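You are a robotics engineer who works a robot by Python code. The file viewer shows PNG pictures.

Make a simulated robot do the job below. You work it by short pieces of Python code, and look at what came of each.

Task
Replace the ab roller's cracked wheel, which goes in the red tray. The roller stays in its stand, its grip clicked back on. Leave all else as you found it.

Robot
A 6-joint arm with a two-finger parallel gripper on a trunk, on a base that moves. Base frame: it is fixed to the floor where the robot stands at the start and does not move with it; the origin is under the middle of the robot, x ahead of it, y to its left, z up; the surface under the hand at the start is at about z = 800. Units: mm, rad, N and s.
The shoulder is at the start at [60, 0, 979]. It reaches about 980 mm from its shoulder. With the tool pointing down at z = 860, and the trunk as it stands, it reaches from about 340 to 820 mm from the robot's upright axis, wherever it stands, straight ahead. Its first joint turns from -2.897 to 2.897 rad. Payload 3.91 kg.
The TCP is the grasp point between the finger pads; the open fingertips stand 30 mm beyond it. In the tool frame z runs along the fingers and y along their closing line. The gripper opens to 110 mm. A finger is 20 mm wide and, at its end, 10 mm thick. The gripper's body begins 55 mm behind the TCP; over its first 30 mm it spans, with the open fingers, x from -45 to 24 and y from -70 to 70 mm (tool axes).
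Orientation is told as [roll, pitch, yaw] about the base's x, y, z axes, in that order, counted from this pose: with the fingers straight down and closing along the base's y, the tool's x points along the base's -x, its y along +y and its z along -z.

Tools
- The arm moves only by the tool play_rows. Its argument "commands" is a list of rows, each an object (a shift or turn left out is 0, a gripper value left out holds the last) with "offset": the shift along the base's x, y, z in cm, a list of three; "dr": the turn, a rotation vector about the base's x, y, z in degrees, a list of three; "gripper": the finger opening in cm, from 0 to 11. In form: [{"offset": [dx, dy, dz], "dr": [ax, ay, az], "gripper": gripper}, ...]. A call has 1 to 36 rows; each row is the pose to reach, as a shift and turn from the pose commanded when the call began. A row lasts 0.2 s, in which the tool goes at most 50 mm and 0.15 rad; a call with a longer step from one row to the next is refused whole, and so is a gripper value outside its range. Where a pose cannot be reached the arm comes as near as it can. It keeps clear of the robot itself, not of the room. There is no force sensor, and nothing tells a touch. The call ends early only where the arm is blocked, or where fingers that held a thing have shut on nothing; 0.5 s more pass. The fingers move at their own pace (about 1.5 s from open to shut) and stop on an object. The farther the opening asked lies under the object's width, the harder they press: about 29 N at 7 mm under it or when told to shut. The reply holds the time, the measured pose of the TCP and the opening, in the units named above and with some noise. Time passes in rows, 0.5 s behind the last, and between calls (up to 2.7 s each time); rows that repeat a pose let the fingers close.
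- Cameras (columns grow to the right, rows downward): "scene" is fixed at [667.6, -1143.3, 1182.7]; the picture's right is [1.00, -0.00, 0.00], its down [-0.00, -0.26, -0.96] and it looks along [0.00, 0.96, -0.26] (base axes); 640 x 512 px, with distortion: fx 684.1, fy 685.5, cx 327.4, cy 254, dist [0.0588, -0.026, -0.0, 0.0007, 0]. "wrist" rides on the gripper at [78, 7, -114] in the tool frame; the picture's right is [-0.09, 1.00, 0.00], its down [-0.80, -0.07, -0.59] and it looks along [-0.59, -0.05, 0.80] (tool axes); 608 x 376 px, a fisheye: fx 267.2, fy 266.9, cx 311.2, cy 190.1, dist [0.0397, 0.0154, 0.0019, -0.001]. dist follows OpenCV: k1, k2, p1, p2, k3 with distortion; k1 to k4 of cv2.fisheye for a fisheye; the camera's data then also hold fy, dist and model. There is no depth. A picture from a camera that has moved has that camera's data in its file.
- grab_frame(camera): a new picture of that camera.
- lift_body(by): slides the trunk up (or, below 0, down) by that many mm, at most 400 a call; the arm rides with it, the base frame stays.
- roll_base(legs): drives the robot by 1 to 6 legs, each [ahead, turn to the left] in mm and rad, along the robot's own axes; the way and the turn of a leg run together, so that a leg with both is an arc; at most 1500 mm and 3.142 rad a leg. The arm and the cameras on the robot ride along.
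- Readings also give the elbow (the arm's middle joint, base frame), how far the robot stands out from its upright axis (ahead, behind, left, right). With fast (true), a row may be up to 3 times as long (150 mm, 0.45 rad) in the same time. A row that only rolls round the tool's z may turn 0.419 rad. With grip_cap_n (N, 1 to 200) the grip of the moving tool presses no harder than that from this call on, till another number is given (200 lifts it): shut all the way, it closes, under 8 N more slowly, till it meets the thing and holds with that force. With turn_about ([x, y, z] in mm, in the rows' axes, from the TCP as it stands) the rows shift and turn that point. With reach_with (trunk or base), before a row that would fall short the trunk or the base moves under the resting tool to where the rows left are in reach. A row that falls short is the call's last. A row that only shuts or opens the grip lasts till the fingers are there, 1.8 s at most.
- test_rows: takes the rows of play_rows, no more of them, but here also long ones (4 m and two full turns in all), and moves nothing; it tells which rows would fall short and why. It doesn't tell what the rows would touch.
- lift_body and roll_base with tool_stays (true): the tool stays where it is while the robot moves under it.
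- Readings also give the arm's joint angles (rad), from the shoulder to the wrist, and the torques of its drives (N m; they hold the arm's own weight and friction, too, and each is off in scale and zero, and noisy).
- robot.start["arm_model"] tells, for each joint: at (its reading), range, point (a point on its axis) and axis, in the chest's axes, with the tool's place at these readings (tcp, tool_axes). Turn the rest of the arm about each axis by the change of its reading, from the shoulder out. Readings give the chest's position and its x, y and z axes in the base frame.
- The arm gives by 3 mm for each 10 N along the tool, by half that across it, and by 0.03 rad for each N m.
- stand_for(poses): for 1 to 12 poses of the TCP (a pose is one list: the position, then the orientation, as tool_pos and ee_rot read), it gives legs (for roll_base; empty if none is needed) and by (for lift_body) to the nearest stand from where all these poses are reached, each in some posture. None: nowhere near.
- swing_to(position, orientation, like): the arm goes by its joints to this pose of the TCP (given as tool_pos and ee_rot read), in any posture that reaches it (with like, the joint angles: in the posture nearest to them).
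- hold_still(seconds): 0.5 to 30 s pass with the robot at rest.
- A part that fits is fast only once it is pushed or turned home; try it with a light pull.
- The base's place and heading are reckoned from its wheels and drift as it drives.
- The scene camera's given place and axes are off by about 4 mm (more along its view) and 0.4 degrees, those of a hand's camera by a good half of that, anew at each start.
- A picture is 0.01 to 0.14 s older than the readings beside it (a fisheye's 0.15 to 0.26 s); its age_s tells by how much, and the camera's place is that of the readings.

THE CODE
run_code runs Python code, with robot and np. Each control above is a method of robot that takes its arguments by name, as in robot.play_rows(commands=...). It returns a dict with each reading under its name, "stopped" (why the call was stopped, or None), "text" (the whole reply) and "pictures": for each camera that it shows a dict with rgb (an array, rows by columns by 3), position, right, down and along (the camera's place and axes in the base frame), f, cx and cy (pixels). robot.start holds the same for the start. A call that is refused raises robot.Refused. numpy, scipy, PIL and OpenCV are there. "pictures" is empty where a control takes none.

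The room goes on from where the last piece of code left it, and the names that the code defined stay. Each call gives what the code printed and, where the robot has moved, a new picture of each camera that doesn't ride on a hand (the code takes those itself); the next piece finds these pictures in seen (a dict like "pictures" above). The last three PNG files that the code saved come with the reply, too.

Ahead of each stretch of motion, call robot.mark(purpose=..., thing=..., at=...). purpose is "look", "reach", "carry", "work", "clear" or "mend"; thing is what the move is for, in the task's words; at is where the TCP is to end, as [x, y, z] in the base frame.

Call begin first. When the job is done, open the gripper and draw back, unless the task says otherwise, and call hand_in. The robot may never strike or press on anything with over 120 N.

Request:
begin()

```text
The code runs in /workdir/runs/start0.
time: 0.0
tool_pos: [391.3, 94.3, 1108.1]
ee_rot: [-0.001, 0.001, 0.001]
opening: 110.0
joint angles: [-0.278, -0.147, 0.0, 2.002, 0.0, 1.286, 0.278]
joint torques: [0.06, -5.01, 0.02, -6.81, 0.01, 0.02, -0.01]
elbow: [37.9, -4.8, 1378.7]
trunk travel left (down, up): [-404.0, 206.0]
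robot x, y, heading: [0.7, 1.0, -0.002]
stands out: [440.0, 260.0, 263.0, 263.0]
chest position: [-0.1, -0.5, 979.0]
chest axes: [[1.0, 0.0, 0.0], [0.0, 1.0, 0.0], [0.0, 0.0, 1.0]]
at 0 s; pictures: scene
```

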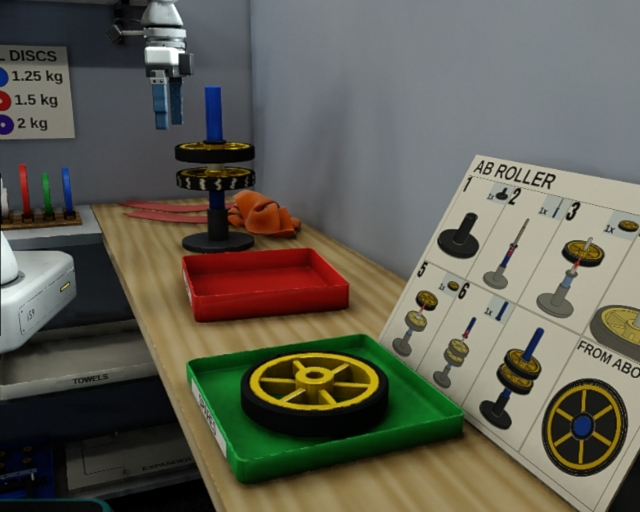

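```python
from PIL import Image
import cv2
print({k:v for k,v in robot.start.items() if k not in ('pictures',)})
s=robot.grab_frame(camera='scene'); w=robot.grab_frame(camera='wrist')
print(w['text'])
S=s['pictures']['scene']; W=w['pictures']['wrist']
print({k:v for k,v in W.items() if k!='rgb'})
def save(p,name,box=None,k=2):
    im=Image.fromarray(p['rgb'] if isinstance(p,dict) else p)
    if box: im=im.crop(box)
    im=im.resize((int(im.width*k),int(im.height*k)),Image.BICUBIC); im.save(name)
save(W,'w.png',k=2)
save(S,'a.png',(140,60,320,270),5)
save(S,'b.png',(370,140,640,512),3.5)
```

```text
{'stopped': None, 'text': 'time: 0.0\ntool_pos: [391.3, 94.3, 1108.1]\nee_rot: [-0.001, 0.001, 0.001]\nopening: 110.0\njoint angles: [-0.278, -0.147, 0.0, 2.002, 0.0, 1.286, 0.278]\njoint torques: [0.06, -5.01, 0.02, -6.81, 0.01, 0.02, -0.01]\nelbow: [37.9, -4.8, 1378.7]\ntrunk travel left (down, up): [-404.0, 206.0]\nrobot x, y, heading: [0.7, 1.0, -0.002]\nstands out: [440.0, 260.0, 263.0, 263.0]\nchest position: [-0.1, -0.5, 979.0]\nchest axes: [[1.0, 0.0, 0.0], [0.0, 1.0, 0.0], [0.0, 0.0, 1.0]]', 'time': 0.0, 'tool_pos': [391.3, 94.3, 1108.1], 'ee_rot': [-0.001, 0.001, 0.001], 'opening': 110.0, 'joint angles': [-0.278, -0.147, 0.0, 2.002, 0.0, 1.286, 0.278], 'joint torques': [0.06, -5.01, 0.02, -6.81, 0.01, 0.02, -0.01], 'elbow': [37.9, -4.8, 1378.7], 'trunk travel left (down, up)': [-404.0, 206.0], 'robot x, y, heading': [0.7, 1.0, -0.002], 'stands out': [440.0, 260.0, 263.0, 263.0], 'chest position': [-0.1, -0.5, 979.0], 'chest axes': [[1.0, 0.0, 0.0], [0.0, 1.0, 0.0], [0.0, 0.0, 1.0]], 'arm_model': {'at': [-0.27803, -0.14626, 0.0, 2.00137, 0.0, 1.28631, 0.27803], 'range': [[-2.86234, 2.86234], [-1.46608, 2.05949], [0.0, 0.0], [0.03491, 2.56563], [-2.86234, 2.86234], [-2.00713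, 2.00713], [-3.00197, 3.00197]], 'point': [[60.0, 0.0, -159.8], [60.0, 0.0, 0.2], [43.2, -4.8, 118.9], [39.9, -5.8, 401.4], [159.4, 28.3, 404.5], [391.6, 94.6, 333.9], [391.6, 94.6, 263.9]], 'axis': [[0.0, 0.0, -1.0], [-0.2745, 0.9616, 0.0], [0.0, 0.0, 0.0], [-0.2745, 0.9616, 0.0], [0.923, 0.2635, -0.2806], [-0.2745, 0.9616, 0.0], [0.0001, 0.0, -1.0]], 'slides': [False, False, False, False, False, False, False], 'tcp': [391.6, 94.6, 128.9], 'tool_axes': [[-1.0, 0.0, -0.0001], [0.0, 1.0, 0.0], [0.0001, 0.0, -1.0]]}}
taken
{'position': array([ 314.3,  100.8, 1222. ]), 'right': array([8.96e-02, 9.96e-01, 7.00e-04]), 'down': array([ 0.8016, -0.0727,  0.5934]), 'along': array([ 0.5911, -0.0526, -0.8049]), 'f': 267.2, 'cx': 311.2, 'cy': 190.1, 'fy': 266.9, 'dist': array([ 0.0397,  0.0154,  0.0019, -0.001 ]), 'model': 'fisheye', 'age_s': 0.207}
at 0 s; pictures: w.png, a.png, b.png
```

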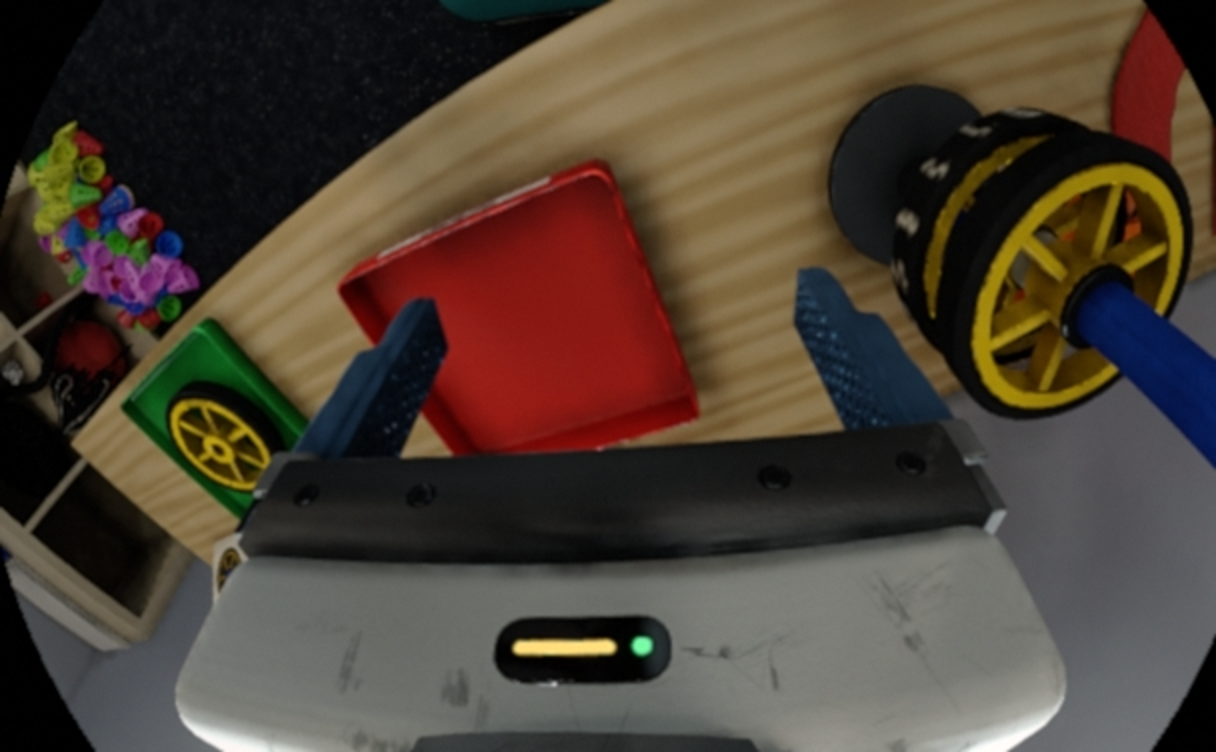

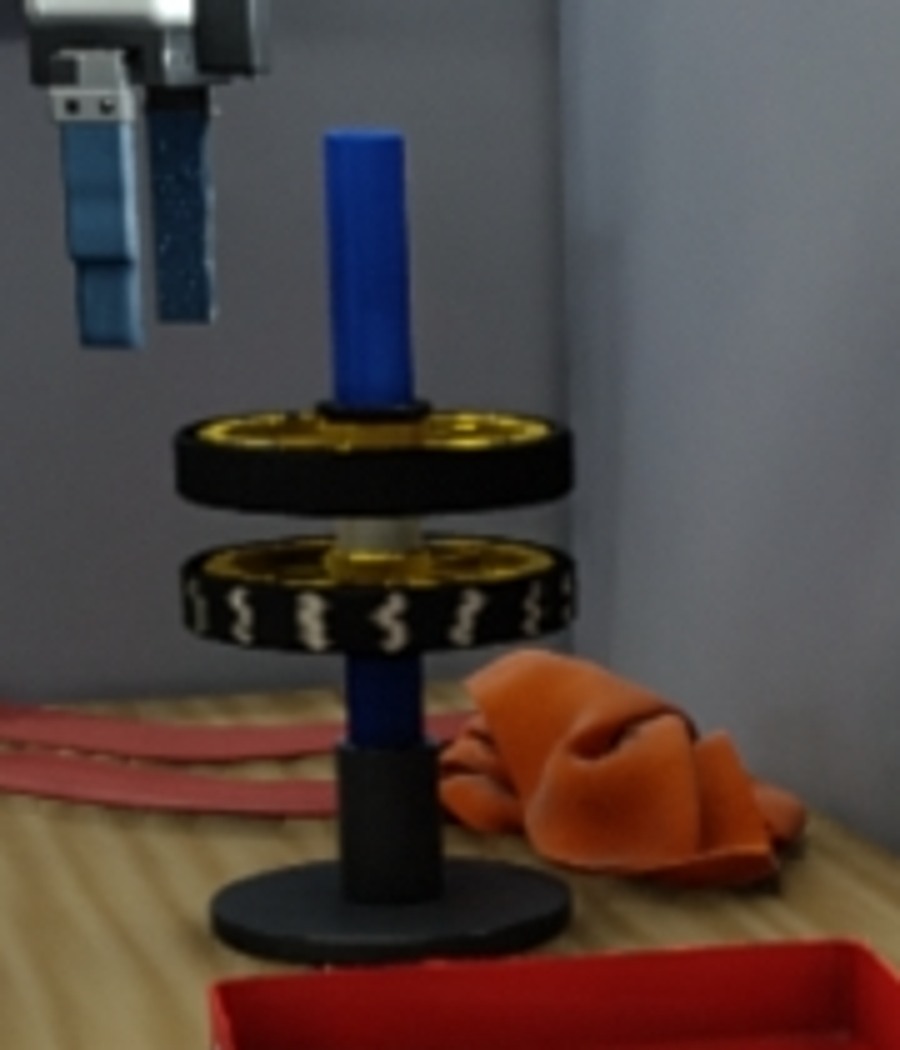

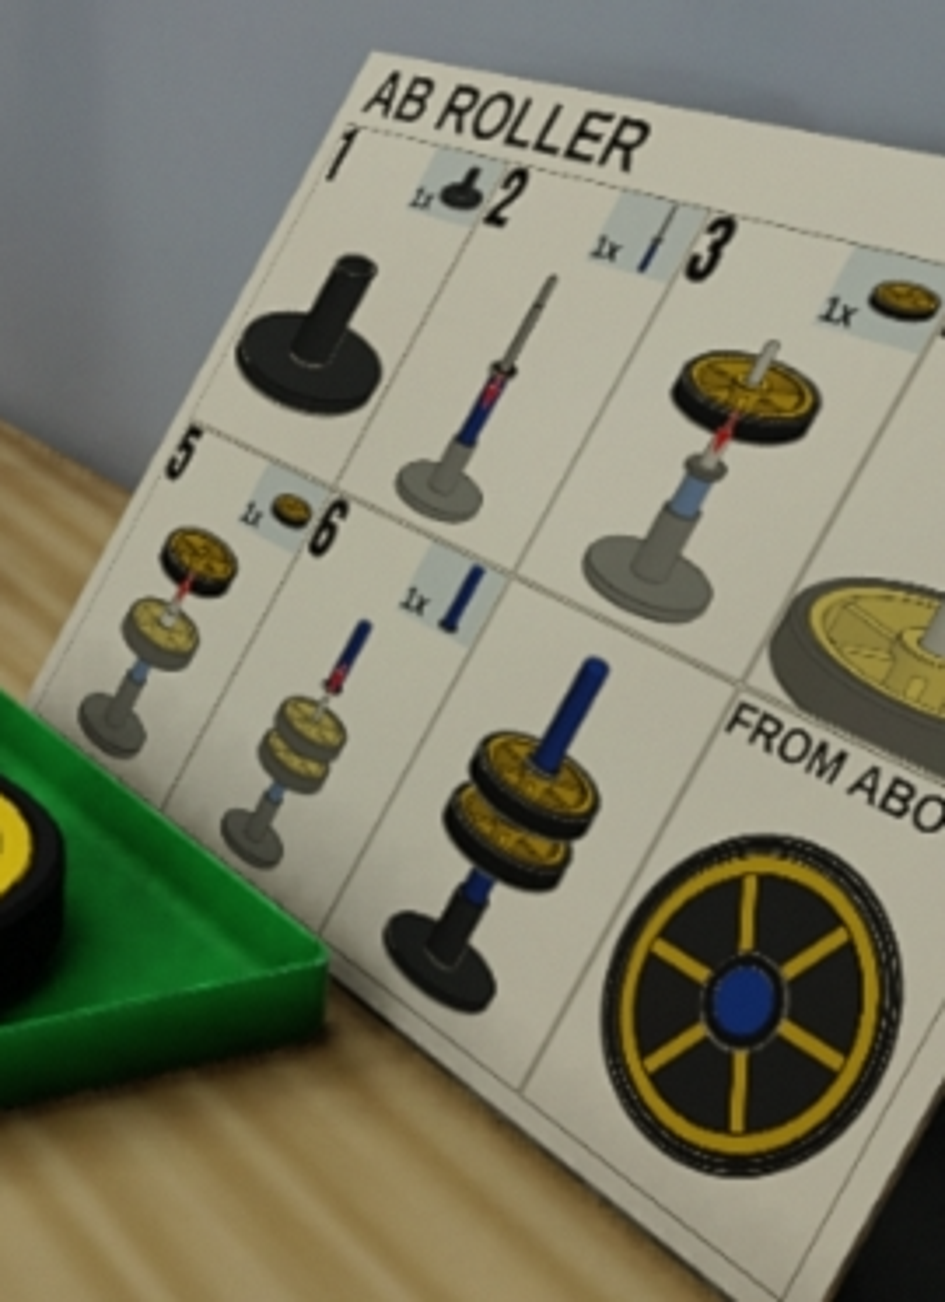

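```python
from scipy.spatial.transform import Rotation as Rot
print({k:v for k,v in S.items() if k!='rgb'})
def KD(p):
    K=np.array([[p['f'],0,p['cx']],[0,p.get('fy',p['f']),p['cy']],[0,0,1.]]); return K,np.array(p['dist'],float)
def Rc(p): return np.array([p['right'],p['down'],p['along']],float)
def ray(p,uv):
    K,D=KD(p); uv=np.array(uv,float).reshape(-1,1,2)
    n=(cv2.fisheye.undistortPoints(uv,K,D) if p.get('model')=='fisheye' else cv2.undistortPoints(uv,K,D)).reshape(-1,2)
    d=np.c_[n,np.ones(len(n))]@Rc(p); return d/np.linalg.norm(d,axis=1)[:,None]
def proj(p,X):
    K,D=KD(p); X=np.array(X,float).reshape(-1,3); c=(X-p['position'])@Rc(p).T
    if p.get('model')=='fisheye':
        r=np.hypot(c[:,0],c[:,1]); th=np.arctan2(r,c[:,2]); td=th*(1+D[0]*th**2+D[1]*th**4+D[2]*th**6+D[3]*th**8)
        s=td/np.maximum(r,1e-9); return np.c_[K[0,0]*c[:,0]*s+K[0,2],K[1,1]*c[:,1]*s+K[1,2]]
    return cv2.projectPoints(c,np.zeros(3),np.zeros(3),K,D)[0].reshape(-1,2)
def onz(p,uv,z):
    d=ray(p,uv); o=np.array(p['position']); return o+d*((z-o[2])/d[:,2])[:,None]
def tri(obs):
    A=np.zeros((3,3));b=np.zeros(3)
    for p,uv in obs:
        d=ray(p,uv)[0];M=np.eye(3)-np.outer(d,d);A+=M;b+=M@p['position']
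    X=np.linalg.solve(A,b); return X,[np.round(proj(p,X)[0]-uv,1) for p,uv in obs]
def grab(cam,n=6):
    ps=[robot.grab_frame(camera=cam)['pictures'][cam] for i in range(n)]
    p=dict(ps[-1]); p['rgb']=np.mean([q['rgb'].astype(float) for q in ps],0).round().astype(np.uint8)
    for k in('position','right','down','along'): p[k]=np.mean([q[k] for q in ps],0)
    return p
from PIL import ImageDraw
def view(p,name,box=None,k=4,gam=0.7,grid=20,curves=(),pts=()):
    rgb=(255*(p['rgb']/255.)**gam).astype(np.uint8)
    if box is None: box=(0,0,rgb.shape[1],rgb.shape[0])
    im=Image.fromarray(rgb).crop(box); im=im.resize((int(im.width*k),int(im.height*k)),Image.BICUBIC); d=ImageDraw.Draw(im)
    f=lambda u,v:((u-box[0]+.5)*k,(v-box[1]+.5)*k)
    if grid:
        for u in range(-(-box[0]//grid)*grid,box[2],grid):
            x=f(u,0)[0]; d.line([x,0,x,8],fill='white'); d.text((x+2,8),str(u),fill='white')
            for v in range(-(-box[1]//grid)*grid,box[3],grid):
                y=f(0,v)[1]; d.line([x-2,y,x+2,y],fill='cyan'); d.line([x,y-2,x,y+2],fill='cyan')
        for v in range(-(-box[1]//grid)*grid,box[3],grid):
            y=f(0,v)[1]; d.line([0,y,8,y],fill='white'); d.text((10,y-4),str(v),fill='white')
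    for c in curves:
        uv=proj(p,c); d.line([f(*q) for q in uv],fill='magenta')
    for X in pts:
        x,y=f(*proj(p,X)[0]); d.ellipse([x-2,y-2,x+2,y+2],fill='red')
    im.save(name)
def circ(c,r,n=72):
    t=np.linspace(0,2*np.pi,n); return np.array(c)+np.c_[r*np.cos(t),r*np.sin(t),0*t]
S0=grab('scene',10);W0=grab('wrist',10)
view(S0,'a.png',(160,70,280,270),6,grid=10)
view(W0,'w.png',(400,20,608,250),5,grid=10)
view(S0,'b.png',(170,230,480,500),4)
```

```text
{'position': array([  667.6, -1143.3,  1182.7]), 'right': array([ 1.e+00, -8.e-04,  0.e+00]), 'down': array([-2.000e-04, -2.646e-01, -9.644e-01]), 'along': array([ 7.000e-04,  9.644e-01, -2.646e-01]), 'f': 684.1, 'cx': 327.4, 'cy': 254.0, 'fy': 685.5, 'dist': array([ 0.0588, -0.026 , -0.    ,  0.0007,  0.    ]), 'model': 'radial', 'age_s': 0.043}
at 0 s; pictures: a.png, w.png, b.png
```

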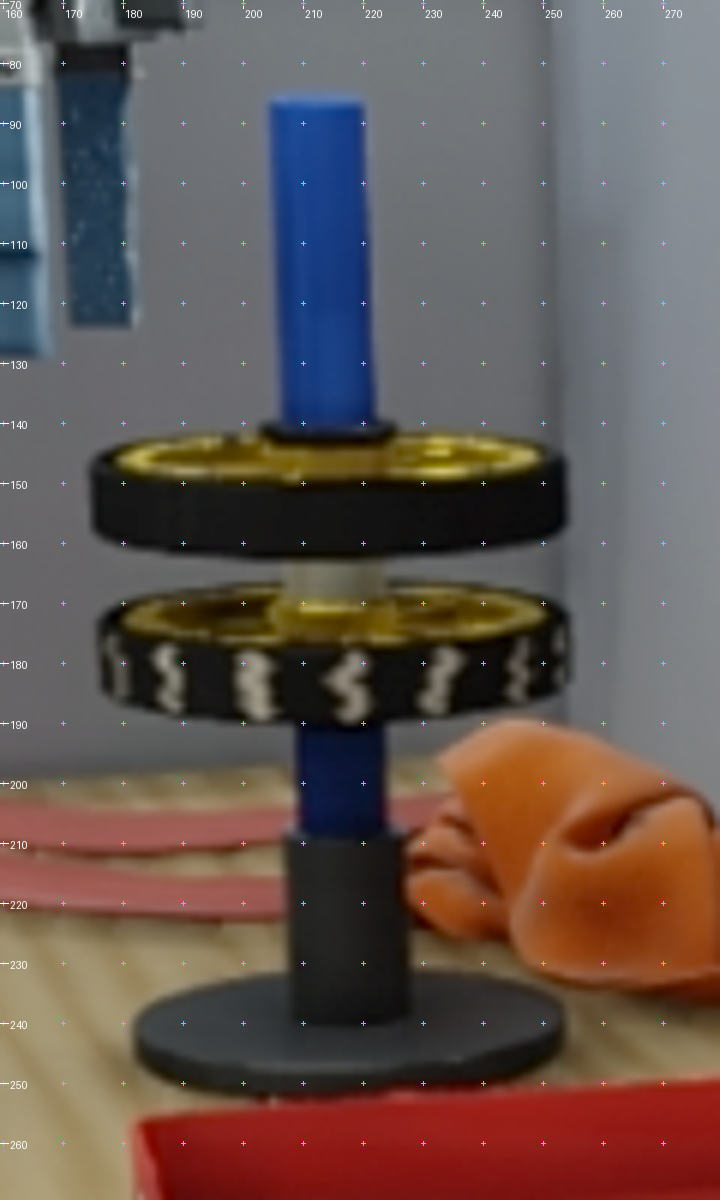

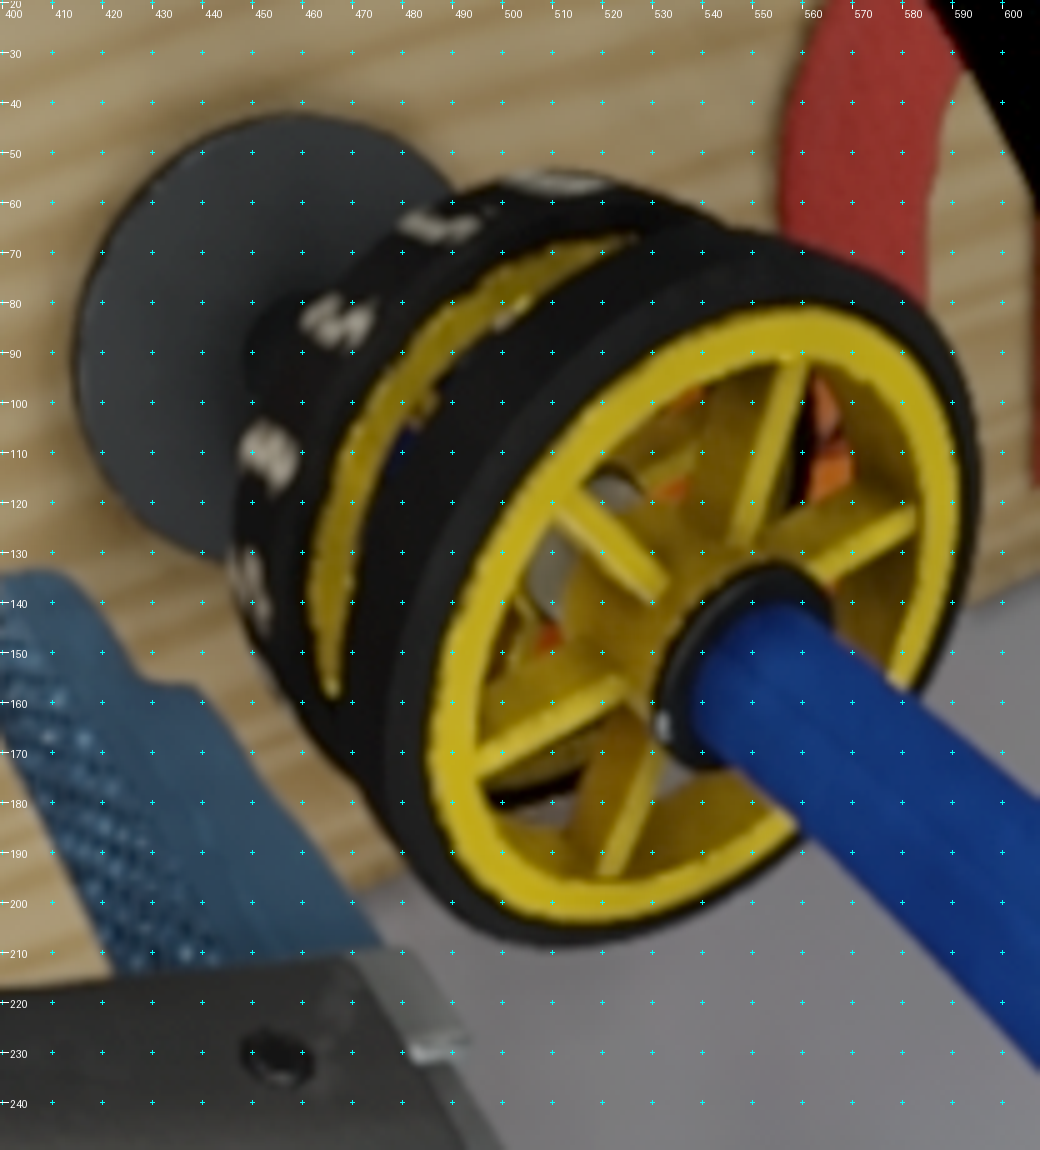

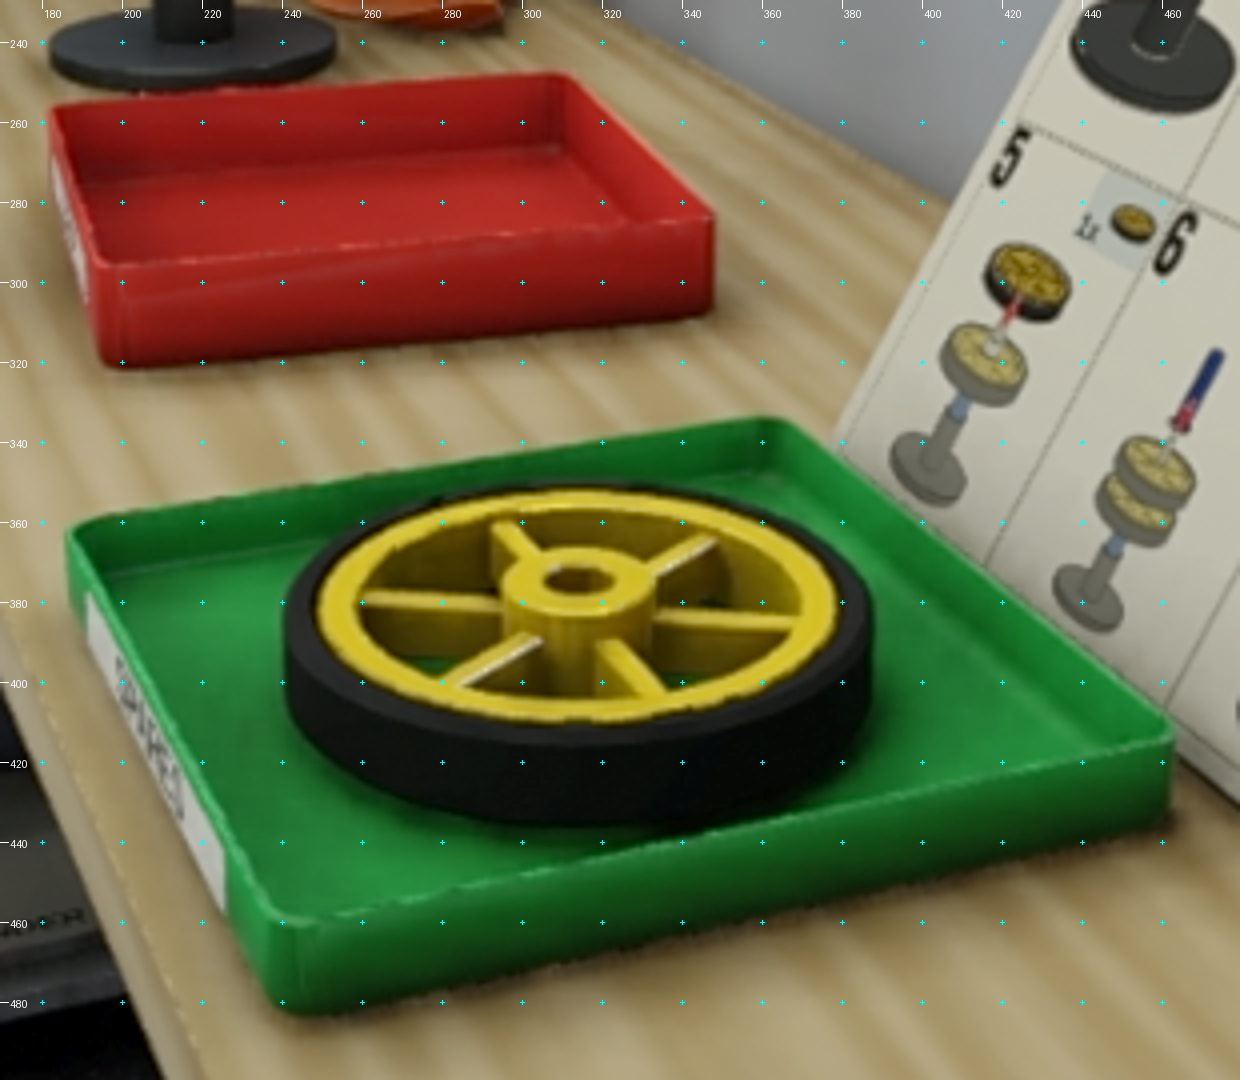

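```python
from scipy.optimize import least_squares
def cres(p,uv,c,r,R=None):
    pts=circ([0,0,0],r,721)
    if R is not None: pts=pts@R.T
    q=proj(p,pts+np.array(c)); uv=np.array(uv,float).reshape(-1,2)
    out=[]
    for u in uv:
        i=np.argmin(((q[:-1]-u)**2).sum(1)); t=q[(i+1)%720]-q[i-1 if i>0 else 719]; t/=np.linalg.norm(t)
        e=u-q[i]; out.append(t[0]*e[1]-t[1]*e[0])
    return np.array(out)
def fitc(obs,x0,fix={}):
    fr=[i for i in range(4) if i not in fix]
    def full(x):
        y=np.array(x0,float); y[fr]=x
        for k,v in fix.items(): y[k]=v
        return y
    f=lambda x:np.concatenate([cres(p,uv,full(x)[:3],full(x)[3]) for p,uv in obs])
    r=least_squares(f,np.array(x0,float)[fr],loss='soft_l1',diff_step=1e-4); return full(r.x).round(1),np.round(np.sqrt(np.mean(r.fun**2)),2)
print(tri([(S0,(214.3,144)),(W0,(544,148))]))
yw=[(561,81),(578,87),(591,120),(588,140),(540,199),(518,204),(497,197),(485.5,172),(490,145),(500,123),(520,97),(540,85)]
ys=[(179,145.5),(249.5,145.5),(214,149.5),(195,142.5),(235,142.5)]
print('yellow top',fitc([(W0,yw),(S0,ys)],[440,280,1020,70]))
bw=[(459,42),(480,49),(440,46),(425,58),(416,78),(414,92),(419,111),(430,124),(440,130)]
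bs=[(182,240),(253.5,238.5),(218,247.5),(200,232),(235,231.5)]
print('base',fitc([(W0,bw),(S0,bs)],[440,280,810,70]))
view(W0,'w.png',(50,140,180,270),8,grid=10)
view(W0,'w2.png',(150,0,420,240),4,grid=10)
for uv in [(194,322),(348,308),(243,484),(463,435)]: print(uv,onz(S0,uv,800).round())
print(onz(S0,[(92,205),(170,392),(218,512),(252,198),(300,222),(405,280)],800).round())
```

```text
(array([ 427.48514356,  334.83268326, 1021.58125455]), [array([ 0.4, -0.4]), array([-0.3, -1.1])])
yellow top (array([ 431.6,  338.2, 1018.5,   75.2]), np.float64(0.76))
base (array([427.6, 331.5, 813.7,  77.1]), np.float64(0.58))
(194, 322) [[ 462. -146.  800.]]
(348, 308) [[702. -83. 800.]]
(243, 484) [[ 588. -571.  800.]]
(463, 435) [[ 814. -482.  800.]]
[[   1.  776.  800.]
 [ 477. -381.  800.]
 [ 571. -613.  800.]
 [ 442.  887.  800.]
 [ 599.  559.  800.]
 [ 812.   69.  800.]]
at 0 s; pictures: w.png, w2.png
```

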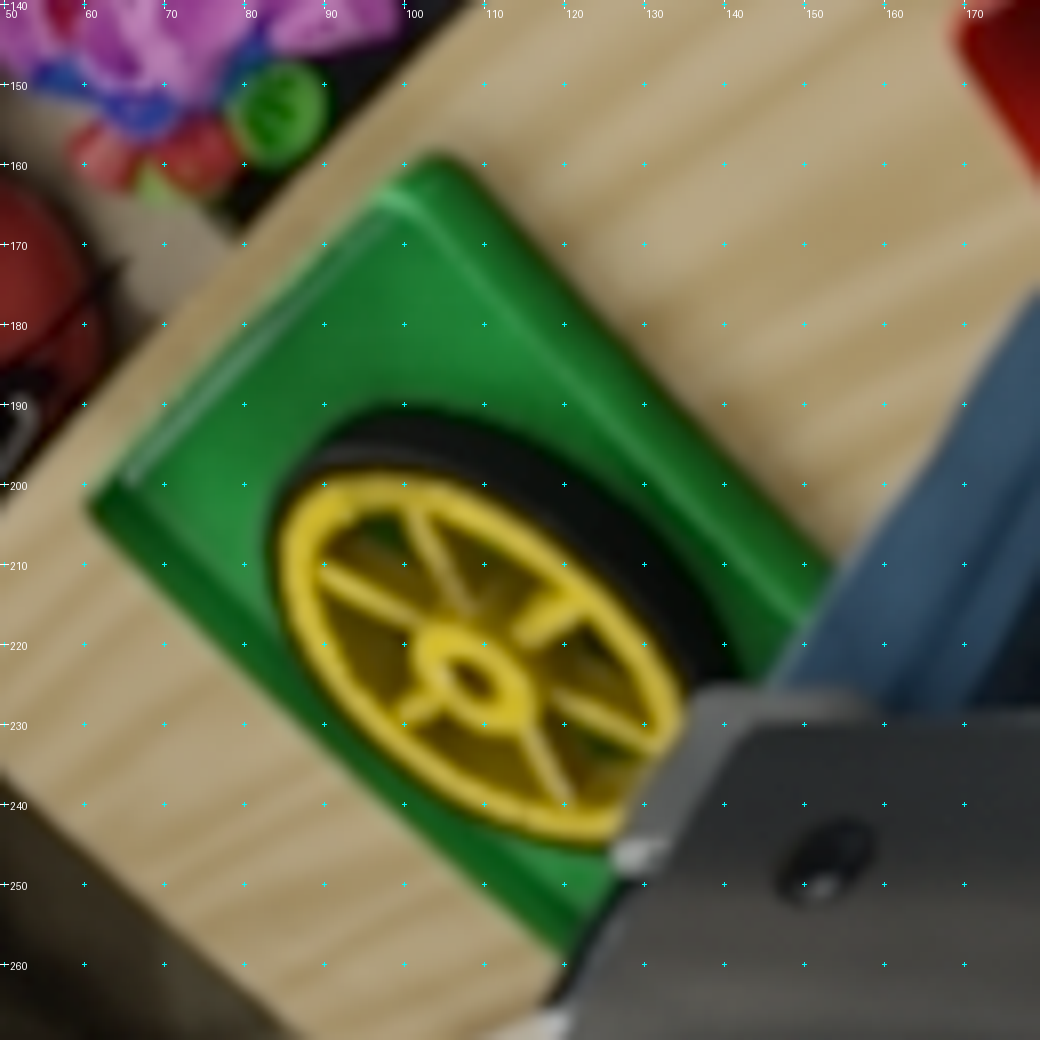

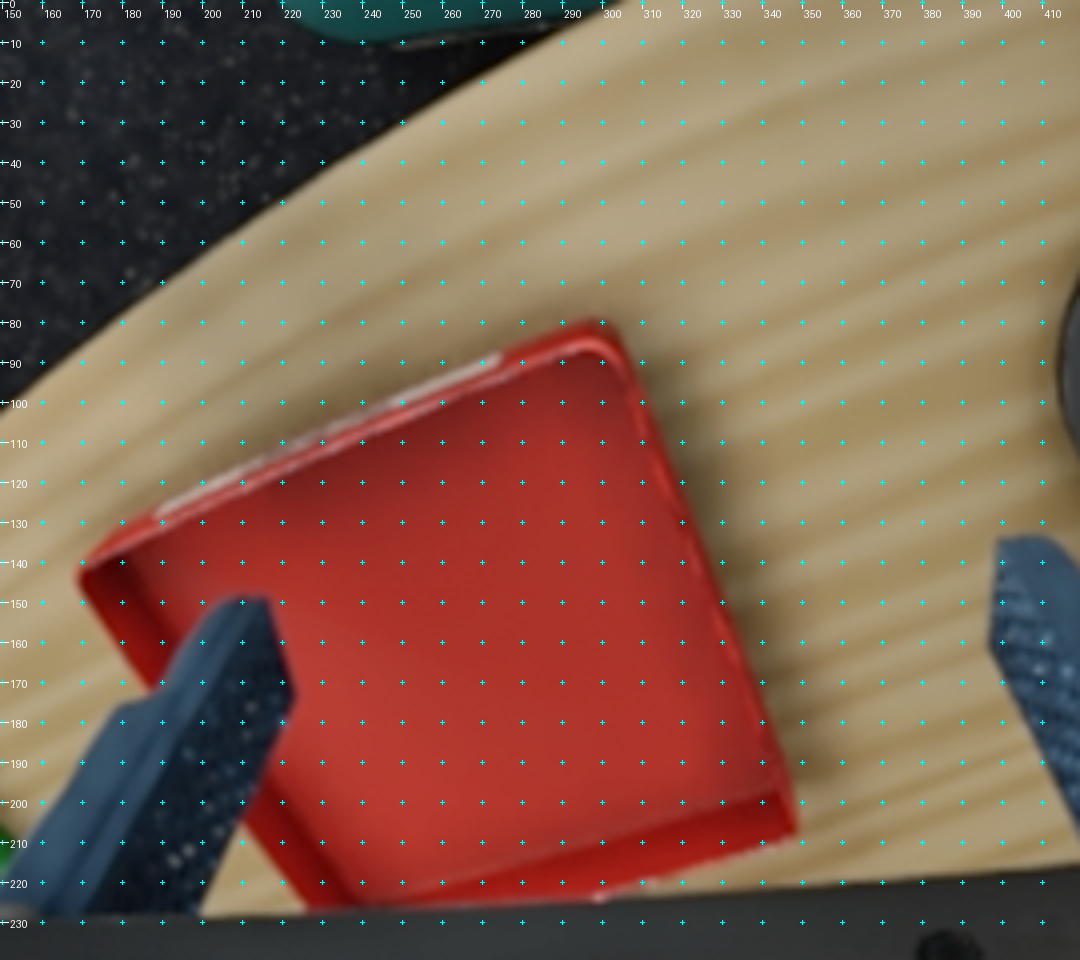

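```python
print('spare hub',tri([(S0,(314,374)),(W0,(108,224.3))]))
print('spare yellow',fitc([(S0,[(248.5,382),(378,382),(314,352),(314,409.5),(270,403),(360,402),(270,360),(356,359)]),(W0,[(84,209),(97,198),(88,201),(110,203),(124,214),(134,228),(122,244.5),(103,238),(90,224)])],[650,-430,830,75]))
print('spare hub circle',fitc([(S0,[(295,374.5),(333,374.5),(314,366),(314,383.3)])],[650,-430,838,20],{2:838}))
print('spare bore',fitc([(S0,[(305.3,374),(323,374),(314,370),(314,378)])],[650,-430,838,20],{2:838}))
print('spare outer',fitc([(S0,[(240,385),(388,385),(314,349.5),(314,415)])],[650,-430,832,85],{2:832}))
for a,b in [((183,256),(300,84)),((193,296),(169,142)),((310,248),(348,208)),((186,362),(99,164)),((240,461),(60,203))]: print(tri([(S0,a),(W0,b)]))
def top(p,z,x0=200,x1=1000,y0=-700,y1=700,s=1.0):
    xs=np.arange(x1,x0,-s); ys=np.arange(y1,y0,-s); Y,X=np.meshgrid(ys,xs)
    P=np.c_[X.ravel(),Y.ravel(),np.full(X.size,z)]
    uv=proj(p,P).astype(np.float32).reshape(*X.shape,2)
    im=cv2.remap(p['rgb'],uv[...,0],uv[...,1],cv2.INTER_CUBIC)
    im=Image.fromarray((255*(im/255.)**.7).astype(np.uint8)); d=ImageDraw.Draw(im)
    g=100 if s>=.6 else (20 if s>0.15 else 10)
    for x in range(int(np.ceil(x0/g)*g),int(x1),g):
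        d.text((0,(x1-x)/s),str(x),fill='white')
        for y in range(int(np.ceil(y0/g)*g),int(y1),g):
            u,v=(y1-y)/s,(x1-x)/s; d.line([u-3,v,u+3,v],fill='cyan'); d.line([u,v-3,u,v+3],fill='cyan'); d.text((u,0),str(y),fill='white')
    return im
top(W0,800,100,1000).save('a.png'); top(S0,800,100,1000).save('b.png')
# heights along the axis
for v,u in [(86,212),(140,214),(143,214),(146,214),(157.5,214.3),(170,215),(172,215),(183.5,215),(208,217),(239,217.7)]:
    d=ray(S0,(u,v))[0]; print(v,(S0['position']+d*(335-S0['position'][1])/d[1]).round(1))
```

```text
spare hub (array([ 652.21950862, -421.43767277,  841.85077345]), [array([-0.5,  0.3]), array([0.1, 0.3])])
spare yellow (array([ 652.2, -421.8,  836.8,   74.5]), np.float64(0.48))
spare hub circle (array([ 652.6, -413.7,  838. ,   22.2]), np.float64(0.23))
spare bore (array([  652.1, -1162. ,   838. ,   749.5]), np.float64(2.83))
spare outer (array([ 652.9, -412.6,  832. ,   85.7]), np.float64(0.16))
(array([403.41382614,  76.71621885, 844.64570188]), [array([ 0.8, -0.2]), array([-0.4, -1. ])])
(array([ 466.2513725 , -153.14558635,  845.67844997]), [array([ 1.7, -0.5]), array([-0.7, -1.4])])
(array([636.38425393, 140.05885795, 844.18247191]), [array([ 0.8, -0.8]), array([-0.3, -1.1])])
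(array([ 494.77534032, -355.59595413,  828.28294755]), [array([ 1.9, -0.5]), array([-0.6, -0.9])])
(array([ 586.62045023, -576.1964417 ,  827.64830105]), [array([ 0., -0.]), array([-0.,  0.])])
86 [ 427.4  335.  1140.5]
140 [ 426.3  335.  1029.2]
143 [ 426.   335.  1022.9]
146 [ 425.7  335.  1016.6]
157.5 [425.2 335.  992.1]
170 [425.5 335.  965.2]
172 [425.3 335.  960.9]
183.5 [424.2 335.  935.8]
208 [426.1 335.  881.7]
239 [424.7 335.  811.7]
at 0 s; pictures: a.png, b.png
```

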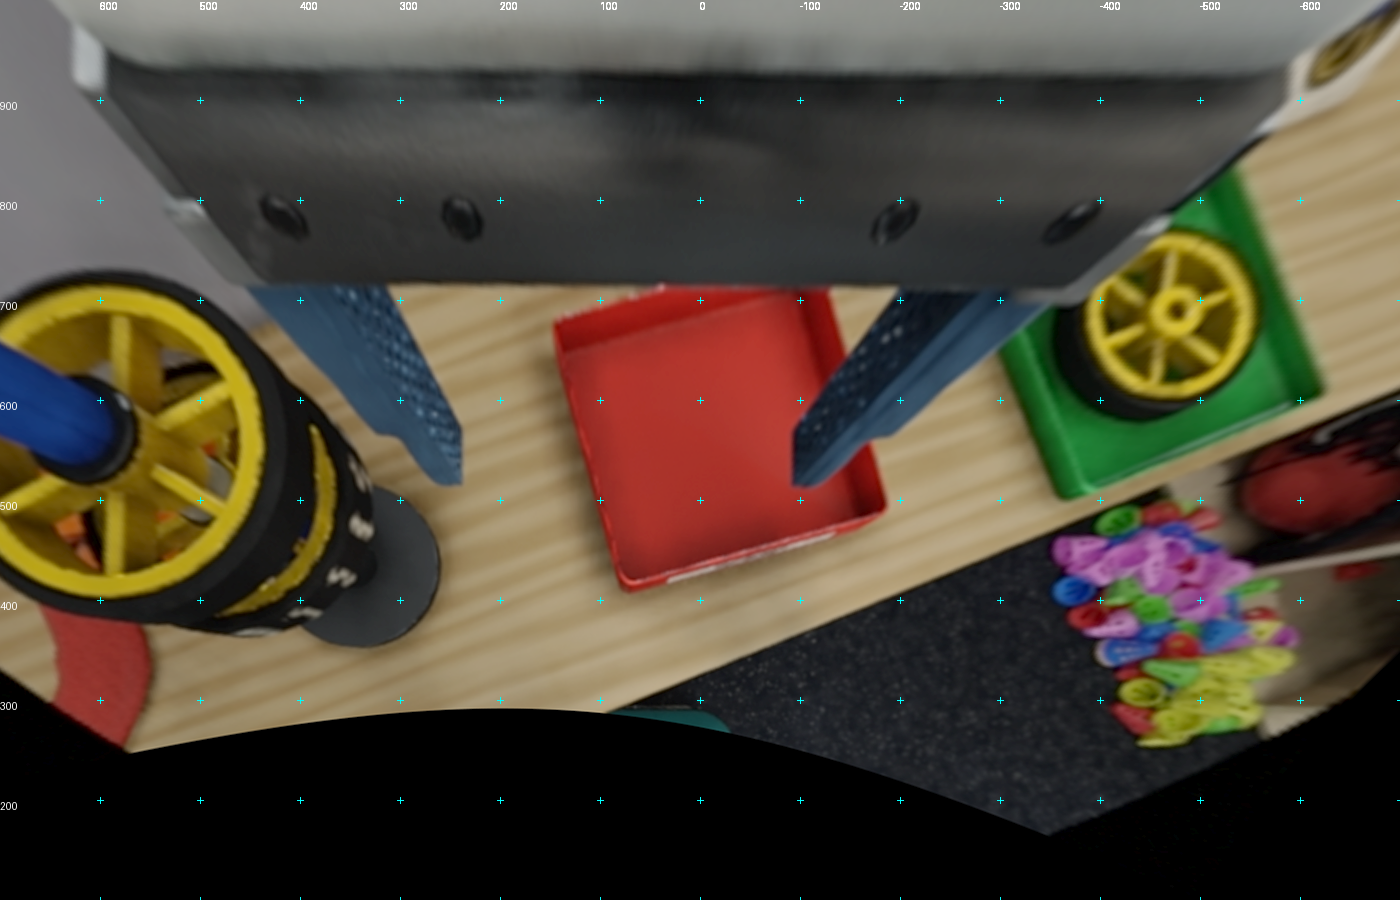

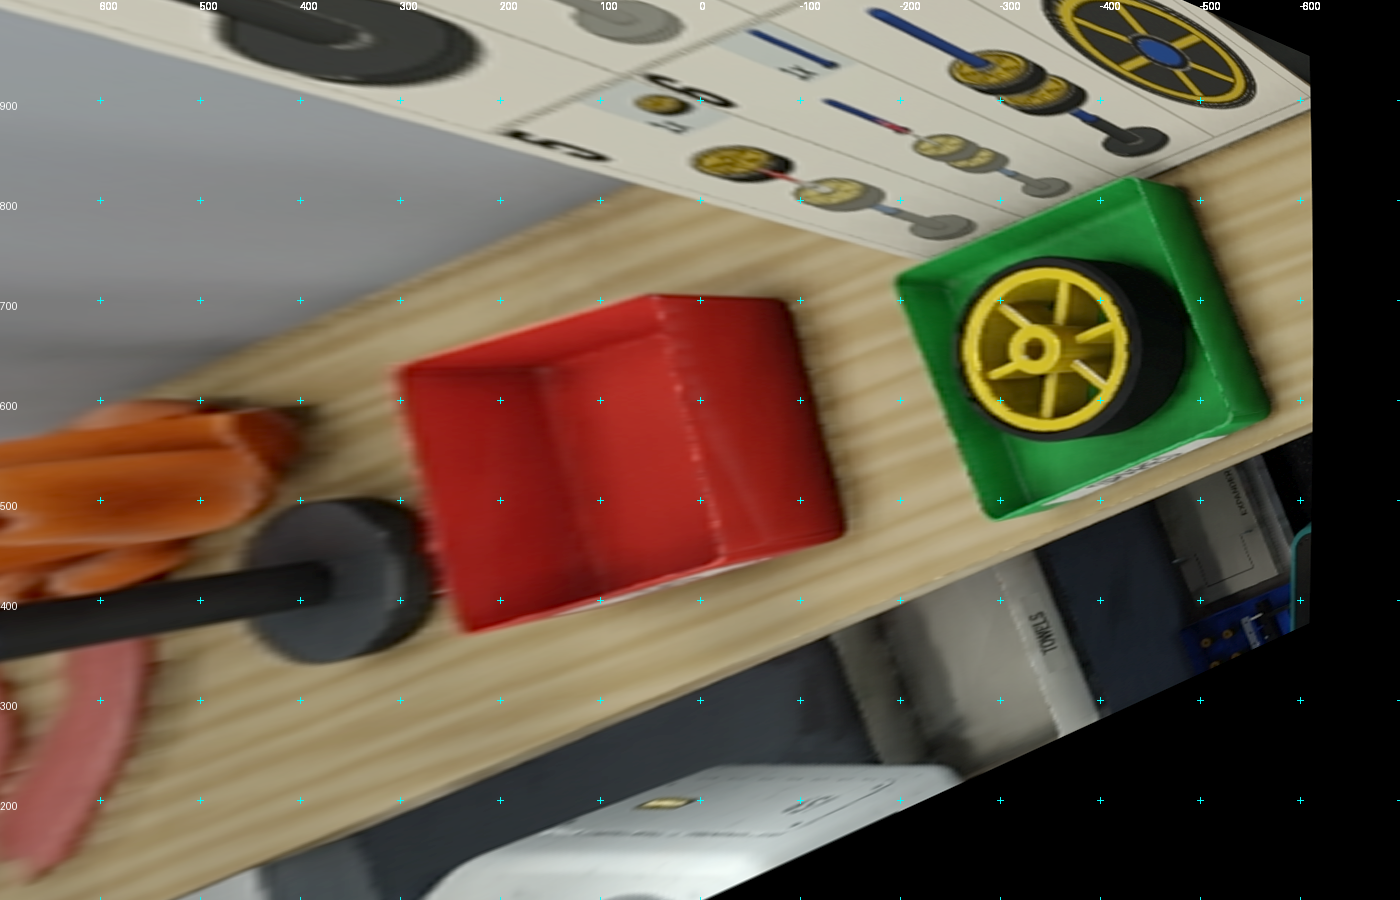

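```python
R0=np.diag([-1.,1,-1])
def Rtool(rpy): return Rot.from_euler('xyz',rpy).as_matrix()@R0
def rpy_of(R): return Rot.from_matrix(R@R0.T).as_euler('xyz')
P=np.array(robot.start['tool_pos']);R=Rtool(robot.start['ee_rot'])
o=R.T@(W0['position']-P); print(o)
for uv in [(140,229),(467,212),(120,278),(492,264),(487,213),(502,255),(88,345),(532,340),(198,228),(421,213),(216,149),(398,134),(178,176),(438,157),(148,226),(476,208),(412,134),(205,149)]:
    d=R.T@ray(W0,uv)[0]
    print(uv,[(o+d*(x-o[0])/d[0]).round(1) for x in (10,24,30)])
view(S0,'a.png',(90,0,230,140),7,grid=10)
for uv in [(146,76),(146,60),(193,74),(193,55),(186,30),(142,30),(110,30),(120,42),(153,85),(166,85),(155.5,129),(167,129),(171,124),(182,124)]:
    d=ray(S0,uv)[0]; print(uv,[(R.T@(S0['position']+d*(y-S0['position'][1])/d[1]-P)).round() for y in (94-62,94,94+55)])
```

```text
[  77.10732299    6.46317052 -113.82946969]
(140, 229) [array([ 10. , -74.5, -41.9]), array([ 24. , -57.6, -56.9]), array([ 30. , -50.4, -63.3])]
(467, 212) [array([ 10. ,  60.9, -44.4]), array([ 24. ,  49.5, -58.9]), array([ 30. ,  44.7, -65.1])]
(120, 278) [array([ 10. , -70.1, -68.2]), array([ 24. , -54.1, -77.7]), array([ 30. , -47.3, -81.8])]
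(492, 264) [array([ 10. ,  58.7, -69.8]), array([ 24. ,  47.8, -79. ]), array([ 30. ,  43.1, -82.9])]
(487, 213) [array([ 10. ,  69.3, -46.2]), array([ 24. ,  56.2, -60.3]), array([ 30. ,  50.6, -66.4])]
(502, 255) [array([ 10. ,  64.3, -67. ]), array([ 24. ,  52.3, -76.8]), array([ 30. ,  47.1, -81. ])]
(88, 345) [array([ 10. , -69.6, -95.4]), array([ 24. , -53.8, -99.3]), array([  30. ,  -46.9, -100.9])]
(532, 340) [array([ 10. ,  59.3, -97. ]), array([  24. ,   48.2, -100.5]), array([  30. ,   43.5, -102. ])]
(198, 228) [array([ 10. , -44.6, -42.4]), array([ 24. , -34. , -57.3]), array([ 30. , -29.4, -63.7])]
(421, 213) [array([ 10. ,  42. , -42.3]), array([ 24. ,  34.6, -57.2]), array([ 30. ,  31.4, -63.6])]
(216, 149) [array([ 10. , -57.9,  27.1]), array([ 24. , -44.5,  -2.3]), array([ 30. , -38.7, -14.9])]
(398, 134) [array([10. , 51.9, 26.6]), array([24. , 42.4, -2.7]), array([ 30. ,  38.3, -15.3])]
(178, 176) [array([ 10. , -72.3,  -0.6]), array([ 24. , -55.9, -24.2]), array([ 30. , -48.8, -34.4])]
(438, 157) [array([10. , 65.3, -2.3]), array([ 24. ,  53. , -25.6]), array([ 30. ,  47.8, -35.6])]
(148, 226) [array([ 10. , -70.9, -40.1]), array([ 24. , -54.7, -55.5]), array([ 30. , -47.8, -62.1])]
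(476, 208) [array([ 10. ,  65.9, -42.7]), array([ 24. ,  53.5, -57.5]), array([ 30. ,  48.2, -63.9])]
(412, 134) [array([10. , 60.4, 25.7]), array([24. , 49.1, -3.4]), array([ 30. ,  44.3, -15.9])]
(205, 149) [array([ 10. , -66.2,  29. ]), array([ 24. , -51. ,  -0.8]), array([ 30. , -44.5, -13.5])]
(146, 76) [array([ 23., -62., -56.]), array([ 38.,  -0., -55.]), array([ 52.,  55., -55.])]
(146, 60) [array([ 21., -62., -82.]), array([ 36.,  -0., -82.]), array([ 50.,  55., -82.])]
(193, 74) [array([-55., -62., -60.]), array([-43.,  -0., -59.]), array([-33.,  55., -59.])]
(193, 55) [array([-57., -62., -90.]), array([-45.,  -0., -91.]), array([-35.,  55., -92.])]
(186, 30) [array([ -47.,  -62., -128.]), array([ -35.,   -0., -131.]), array([ -25.,   55., -134.])]
(142, 30) [array([  24.,  -62., -128.]), array([  39.,   -0., -131.]), array([  53.,   55., -133.])]
(110, 30) [array([  75.,  -62., -127.]), array([  94.,   -0., -130.]), array([ 110.,   55., -133.])]
(120, 42) [array([  61.,  -62., -109.]), array([  78.,   -0., -111.]), array([  94.,   55., -113.])]
(153, 85) [array([ 12., -62., -42.]), array([ 27.,  -0., -40.]), array([ 41.,  55., -39.])]
(166, 85) [array([ -9., -62., -42.]), array([  5.,  -0., -41.]), array([ 17.,  55., -39.])]
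(155.5, 129) [array([ 13., -62.,  29.]), array([28., -0., 35.]), array([42., 55., 40.])]
(167, 129) [array([ -6., -62.,  29.]), array([ 8., -0., 35.]), array([21., 55., 40.])]
(171, 124) [array([-13., -62.,  21.]), array([ 0., -0., 26.]), array([13., 55., 31.])]
(182, 124) [array([-32., -62.,  21.]), array([-19.,  -0.,  26.]), array([-8., 55., 30.])]
at 0 s; pictures: a.png
```

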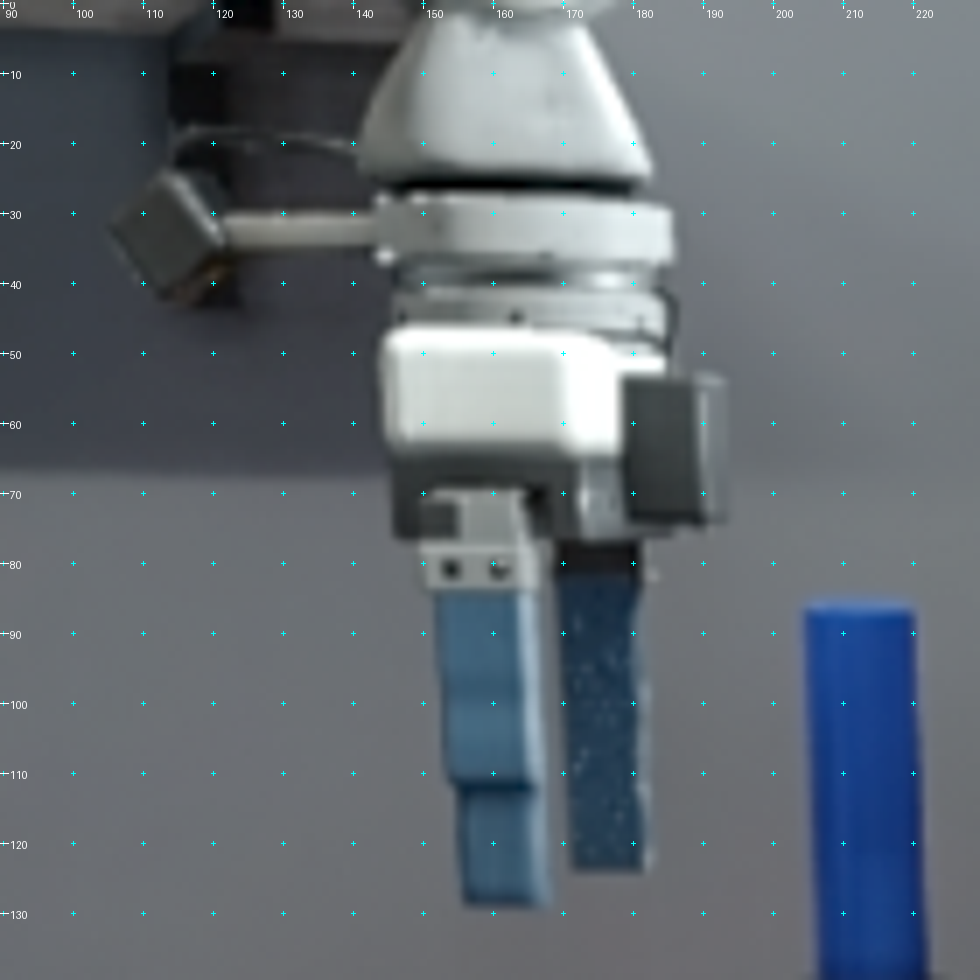

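```python
from scipy.spatial.transform import Slerp
cmdP=np.array([391.5,94.5,1108.0]); cmdR=R0.copy(); cmdG=110.
def RT(yaw=0,tilt=0):
    # yaw about z (deg); tilt>0: fingers lean to point ahead (away from the camera side)
    return Rot.from_euler('z',yaw,degrees=True).as_matrix()@Rot.from_euler('y',-tilt,degrees=True).as_matrix()@R0
def plan(wps,acc=450.,P0=None,Rs=None,G0=None):
    # wps: dicts p,R,g,v (mm/s on the way to it),b (blend radius at it)
    Ps=[cmdP if P0 is None else np.array(P0,float)];Rl=[cmdR if Rs is None else Rs];G=[cmdG if G0 is None else G0];V=[];B=[0]
    for w in wps:
        Ps.append(np.array(w.get('p',Ps[-1]),float));Rl.append(w.get('R',Rl[-1]));G.append(w.get('g',G[-1]));V.append(w.get('v',200));B.append(w.get('b',0))
    n=len(wps); Ps=np.array(Ps); sl=Slerp(np.arange(n+1),Rot.from_matrix(Rl))
    u=np.linspace(0,n,300*n+1); lin=lambda t:np.array([np.interp(t,np.arange(n+1),Ps[:,k]) for k in range(3)]).T
    X=lin(u); L=np.linalg.norm(np.diff(Ps,axis=0),axis=1)
    for i in range(1,n):
        if B[i]>0 and L[i-1]>0 and L[i]>0:
            a=min(.5,B[i]/L[i-1]);b=min(.5,B[i]/L[i]);m=(u>i-a)&(u<i+b)
            t=np.where(u[m]<i,.5*(u[m]-(i-a))/a,.5+.5*(u[m]-i)/b)[:,None]
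            X[m]=(1-t)**2*lin(i-a)+2*t*(1-t)*Ps[i]+t**2*lin(i+b)
    Q=sl(u); dang=(Q[1:]*Q[:-1].inv()).magnitude()
    ds=np.maximum(np.maximum(np.linalg.norm(np.diff(X,axis=0),axis=1),dang*340),1e-4)
    v=np.array([V[min(int(t),n-1)] for t in u],float); v[0]=v[-1]=0
    for i in range(1,len(v)): v[i]=min(v[i],np.sqrt(v[i-1]**2+2*acc*ds[i-1]))
    for i in range(len(v)-2,-1,-1): v[i]=min(v[i],np.sqrt(v[i+1]**2+2*acc*ds[i]))
    T=np.r_[0,np.cumsum(2*ds/(v[1:]+v[:-1]))]; N=max(1,int(np.ceil(T[-1]/.2)))
    ts=np.arange(1,N+1)*T[-1]/N; us=np.clip(np.interp(ts,T,u),0,n)
    Xs=np.array([np.interp(ts,T,X[:,k]) for k in range(3)]).T; rows=[]; gl=G[0]
    for x,t in zip(Xs,us):
        r={'offset':list(np.round((x-Ps[0])/10,4)),'dr':list(np.round((sl(t)*Rot.from_matrix(Rl[0]).inv()).as_rotvec(degrees=True),4))}
        g=G[min(int(t),n-1)+1]
        if g!=gl: r['gripper']=g/10; gl=g
        rows.append(r)
    return rows,Ps[-1],Rl[-1],G[-1]
log=[]
def rep(r):
    global last; last=r; log.append(r)
    print('t',r['time'],'stop',r['stopped'],'pos',r['tool_pos'],'cmd',cmdP.round(1),'rot',r['ee_rot'],'open',r['opening'],'tq',r['joint torques'],'chest',r['chest position'])
def go(wps,acc=450.,**kw):
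    global cmdP,cmdR,cmdG
    rows,P,R,G=plan(wps,acc); assert len(rows)<=36,len(rows)
    r=robot.play_rows(commands=rows,**kw); cmdP,cmdR,cmdG=P,R,G
    rep(r)
    if r['stopped']: print(r['text']); raise RuntimeError('stopped')
    return r
def grip(g,**kw):
    global cmdG
    r=robot.play_rows(commands=[{'gripper':g/10}],**kw); cmdG=g; rep(r); return r
def test(poses):
    rows=[{'offset':list((np.array(p)-cmdP)/10),'dr':list(Rot.from_matrix(R@cmdR.T).as_rotvec(degrees=True))} for p,R in poses]
    print(robot.test_rows(commands=rows)['text'])
test([((429,335,1200),RT()),((429,335,1110),RT()),((429,335,1230),RT()),((340,170,1230),RT()),((340,170,890),RT()),((429,260,1150),RT()),((429,260,960),RT()),((610,180,1150),RT()),((610,180,835),RT()),((640,-348,835),RT()),((640,-348,1000),RT())])
test([((429,335,1150),RT(0,45)),((429,335,990),RT(0,45)),((400,180,825),RT(0,45))])
test([((429,335,1150),RT(40,45)),((429,335,990),RT(40,45)),((400,180,825),RT(40,45))])
c=onz(W0,(541,146),1013)[0]
for a,b in [((558.5,92),(521,195)),((511,118),(530,138)),((582,123),(495,173))]:
    A,B=onz(W0,[a,b],1013); print(np.degrees(np.arctan2(*(A-B)[1::-1])),A,B)
for a,b in [((260,378.5),(368,385.5)),((294,360),(335,403)),((348,364),(283,401))]:
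    A,B=onz(S0,[a,b],833); print(np.degrees(np.arctan2(*(A-B)[1::-1])),A,B)
```

```text
every row is in reach
would fall short: row 3 (row 3: joint 3 at its end (1 is at the shoulder); short by 48.0 mm and 0.0 rad; the last pose is in reach with the trunk moved by -150.0 mm; with reach_with the robot looks for a place from which the rows are in reach)
would fall short: row 2, 3 (row 2: the arm can't take that pose from this posture; short by 7.0 mm and 0.0 rad; the last pose is in reach with the trunk moved by -200.0 mm; with reach_with the robot looks for a place from which the rows are in reach)
178.63808480401335 [ 369.7139855   341.36370636 1013.        ] [ 497.88641928  338.31648595 1013.        ]
-122.96359400648986 [ 399.48594356  285.43623771 1013.        ] [ 421.31413176  319.09550316 1013.        ]
118.51024887104087 [ 402.16395638  396.91835558 1013.        ] [ 462.83724384  285.21971329 1013.        ]
171.704950590479 [ 589.86590121 -413.78534687  833.        ] [ 714.18916003 -431.91117839  833.        ]
113.8814768784055 [ 626.92117774 -362.23800877  833.        ] [ 676.24042153 -473.63041827  833.        ]
52.37036625705309 [ 693.22763608 -374.00706427  833.        ] [ 619.9910518  -469.00502759  833.        ]
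at 0 s; pictures: scene
```

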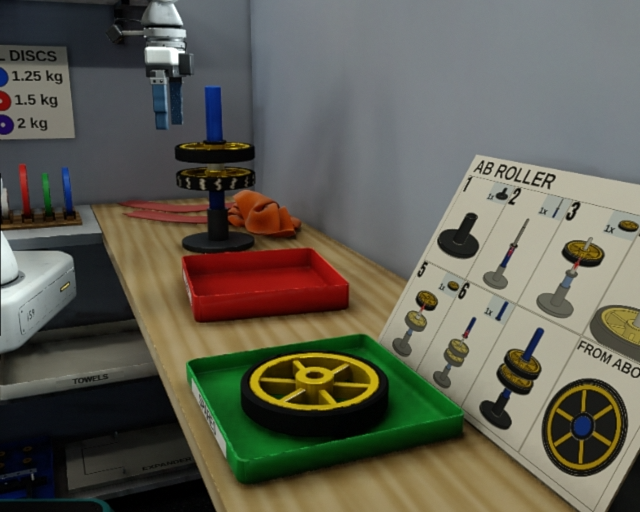

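```python
robot.mark(purpose='reach',thing="ab roller's grip",at=[429,335,1110])
go([dict(p=(405,185,1198),b=60,g=70),dict(p=(429,335,1195))])
def snap(n=8):
    w=grab('wrist',n); w['P']=cmdP.copy(); w['R']=cmdR.copy(); w['last']={k:v for k,v in last.items() if k!='pictures'}; return w
W1=snap(); S1=grab('scene')
view(W1,'w.png',k=2.2,grid=40)
```

```text
t 2.5 stop None pos [430.5, 334.9, 1195.5] cmd [ 429.  335. 1195.] rot [-0.003, 0.001, 0.001] open 70.1 tq [0.36, -10.97, -0.06, -6.58, 0.11, -0.09, -0.04] chest [-0.1, -0.5, 979.0]
at 2 s; pictures: scene, w.png
```

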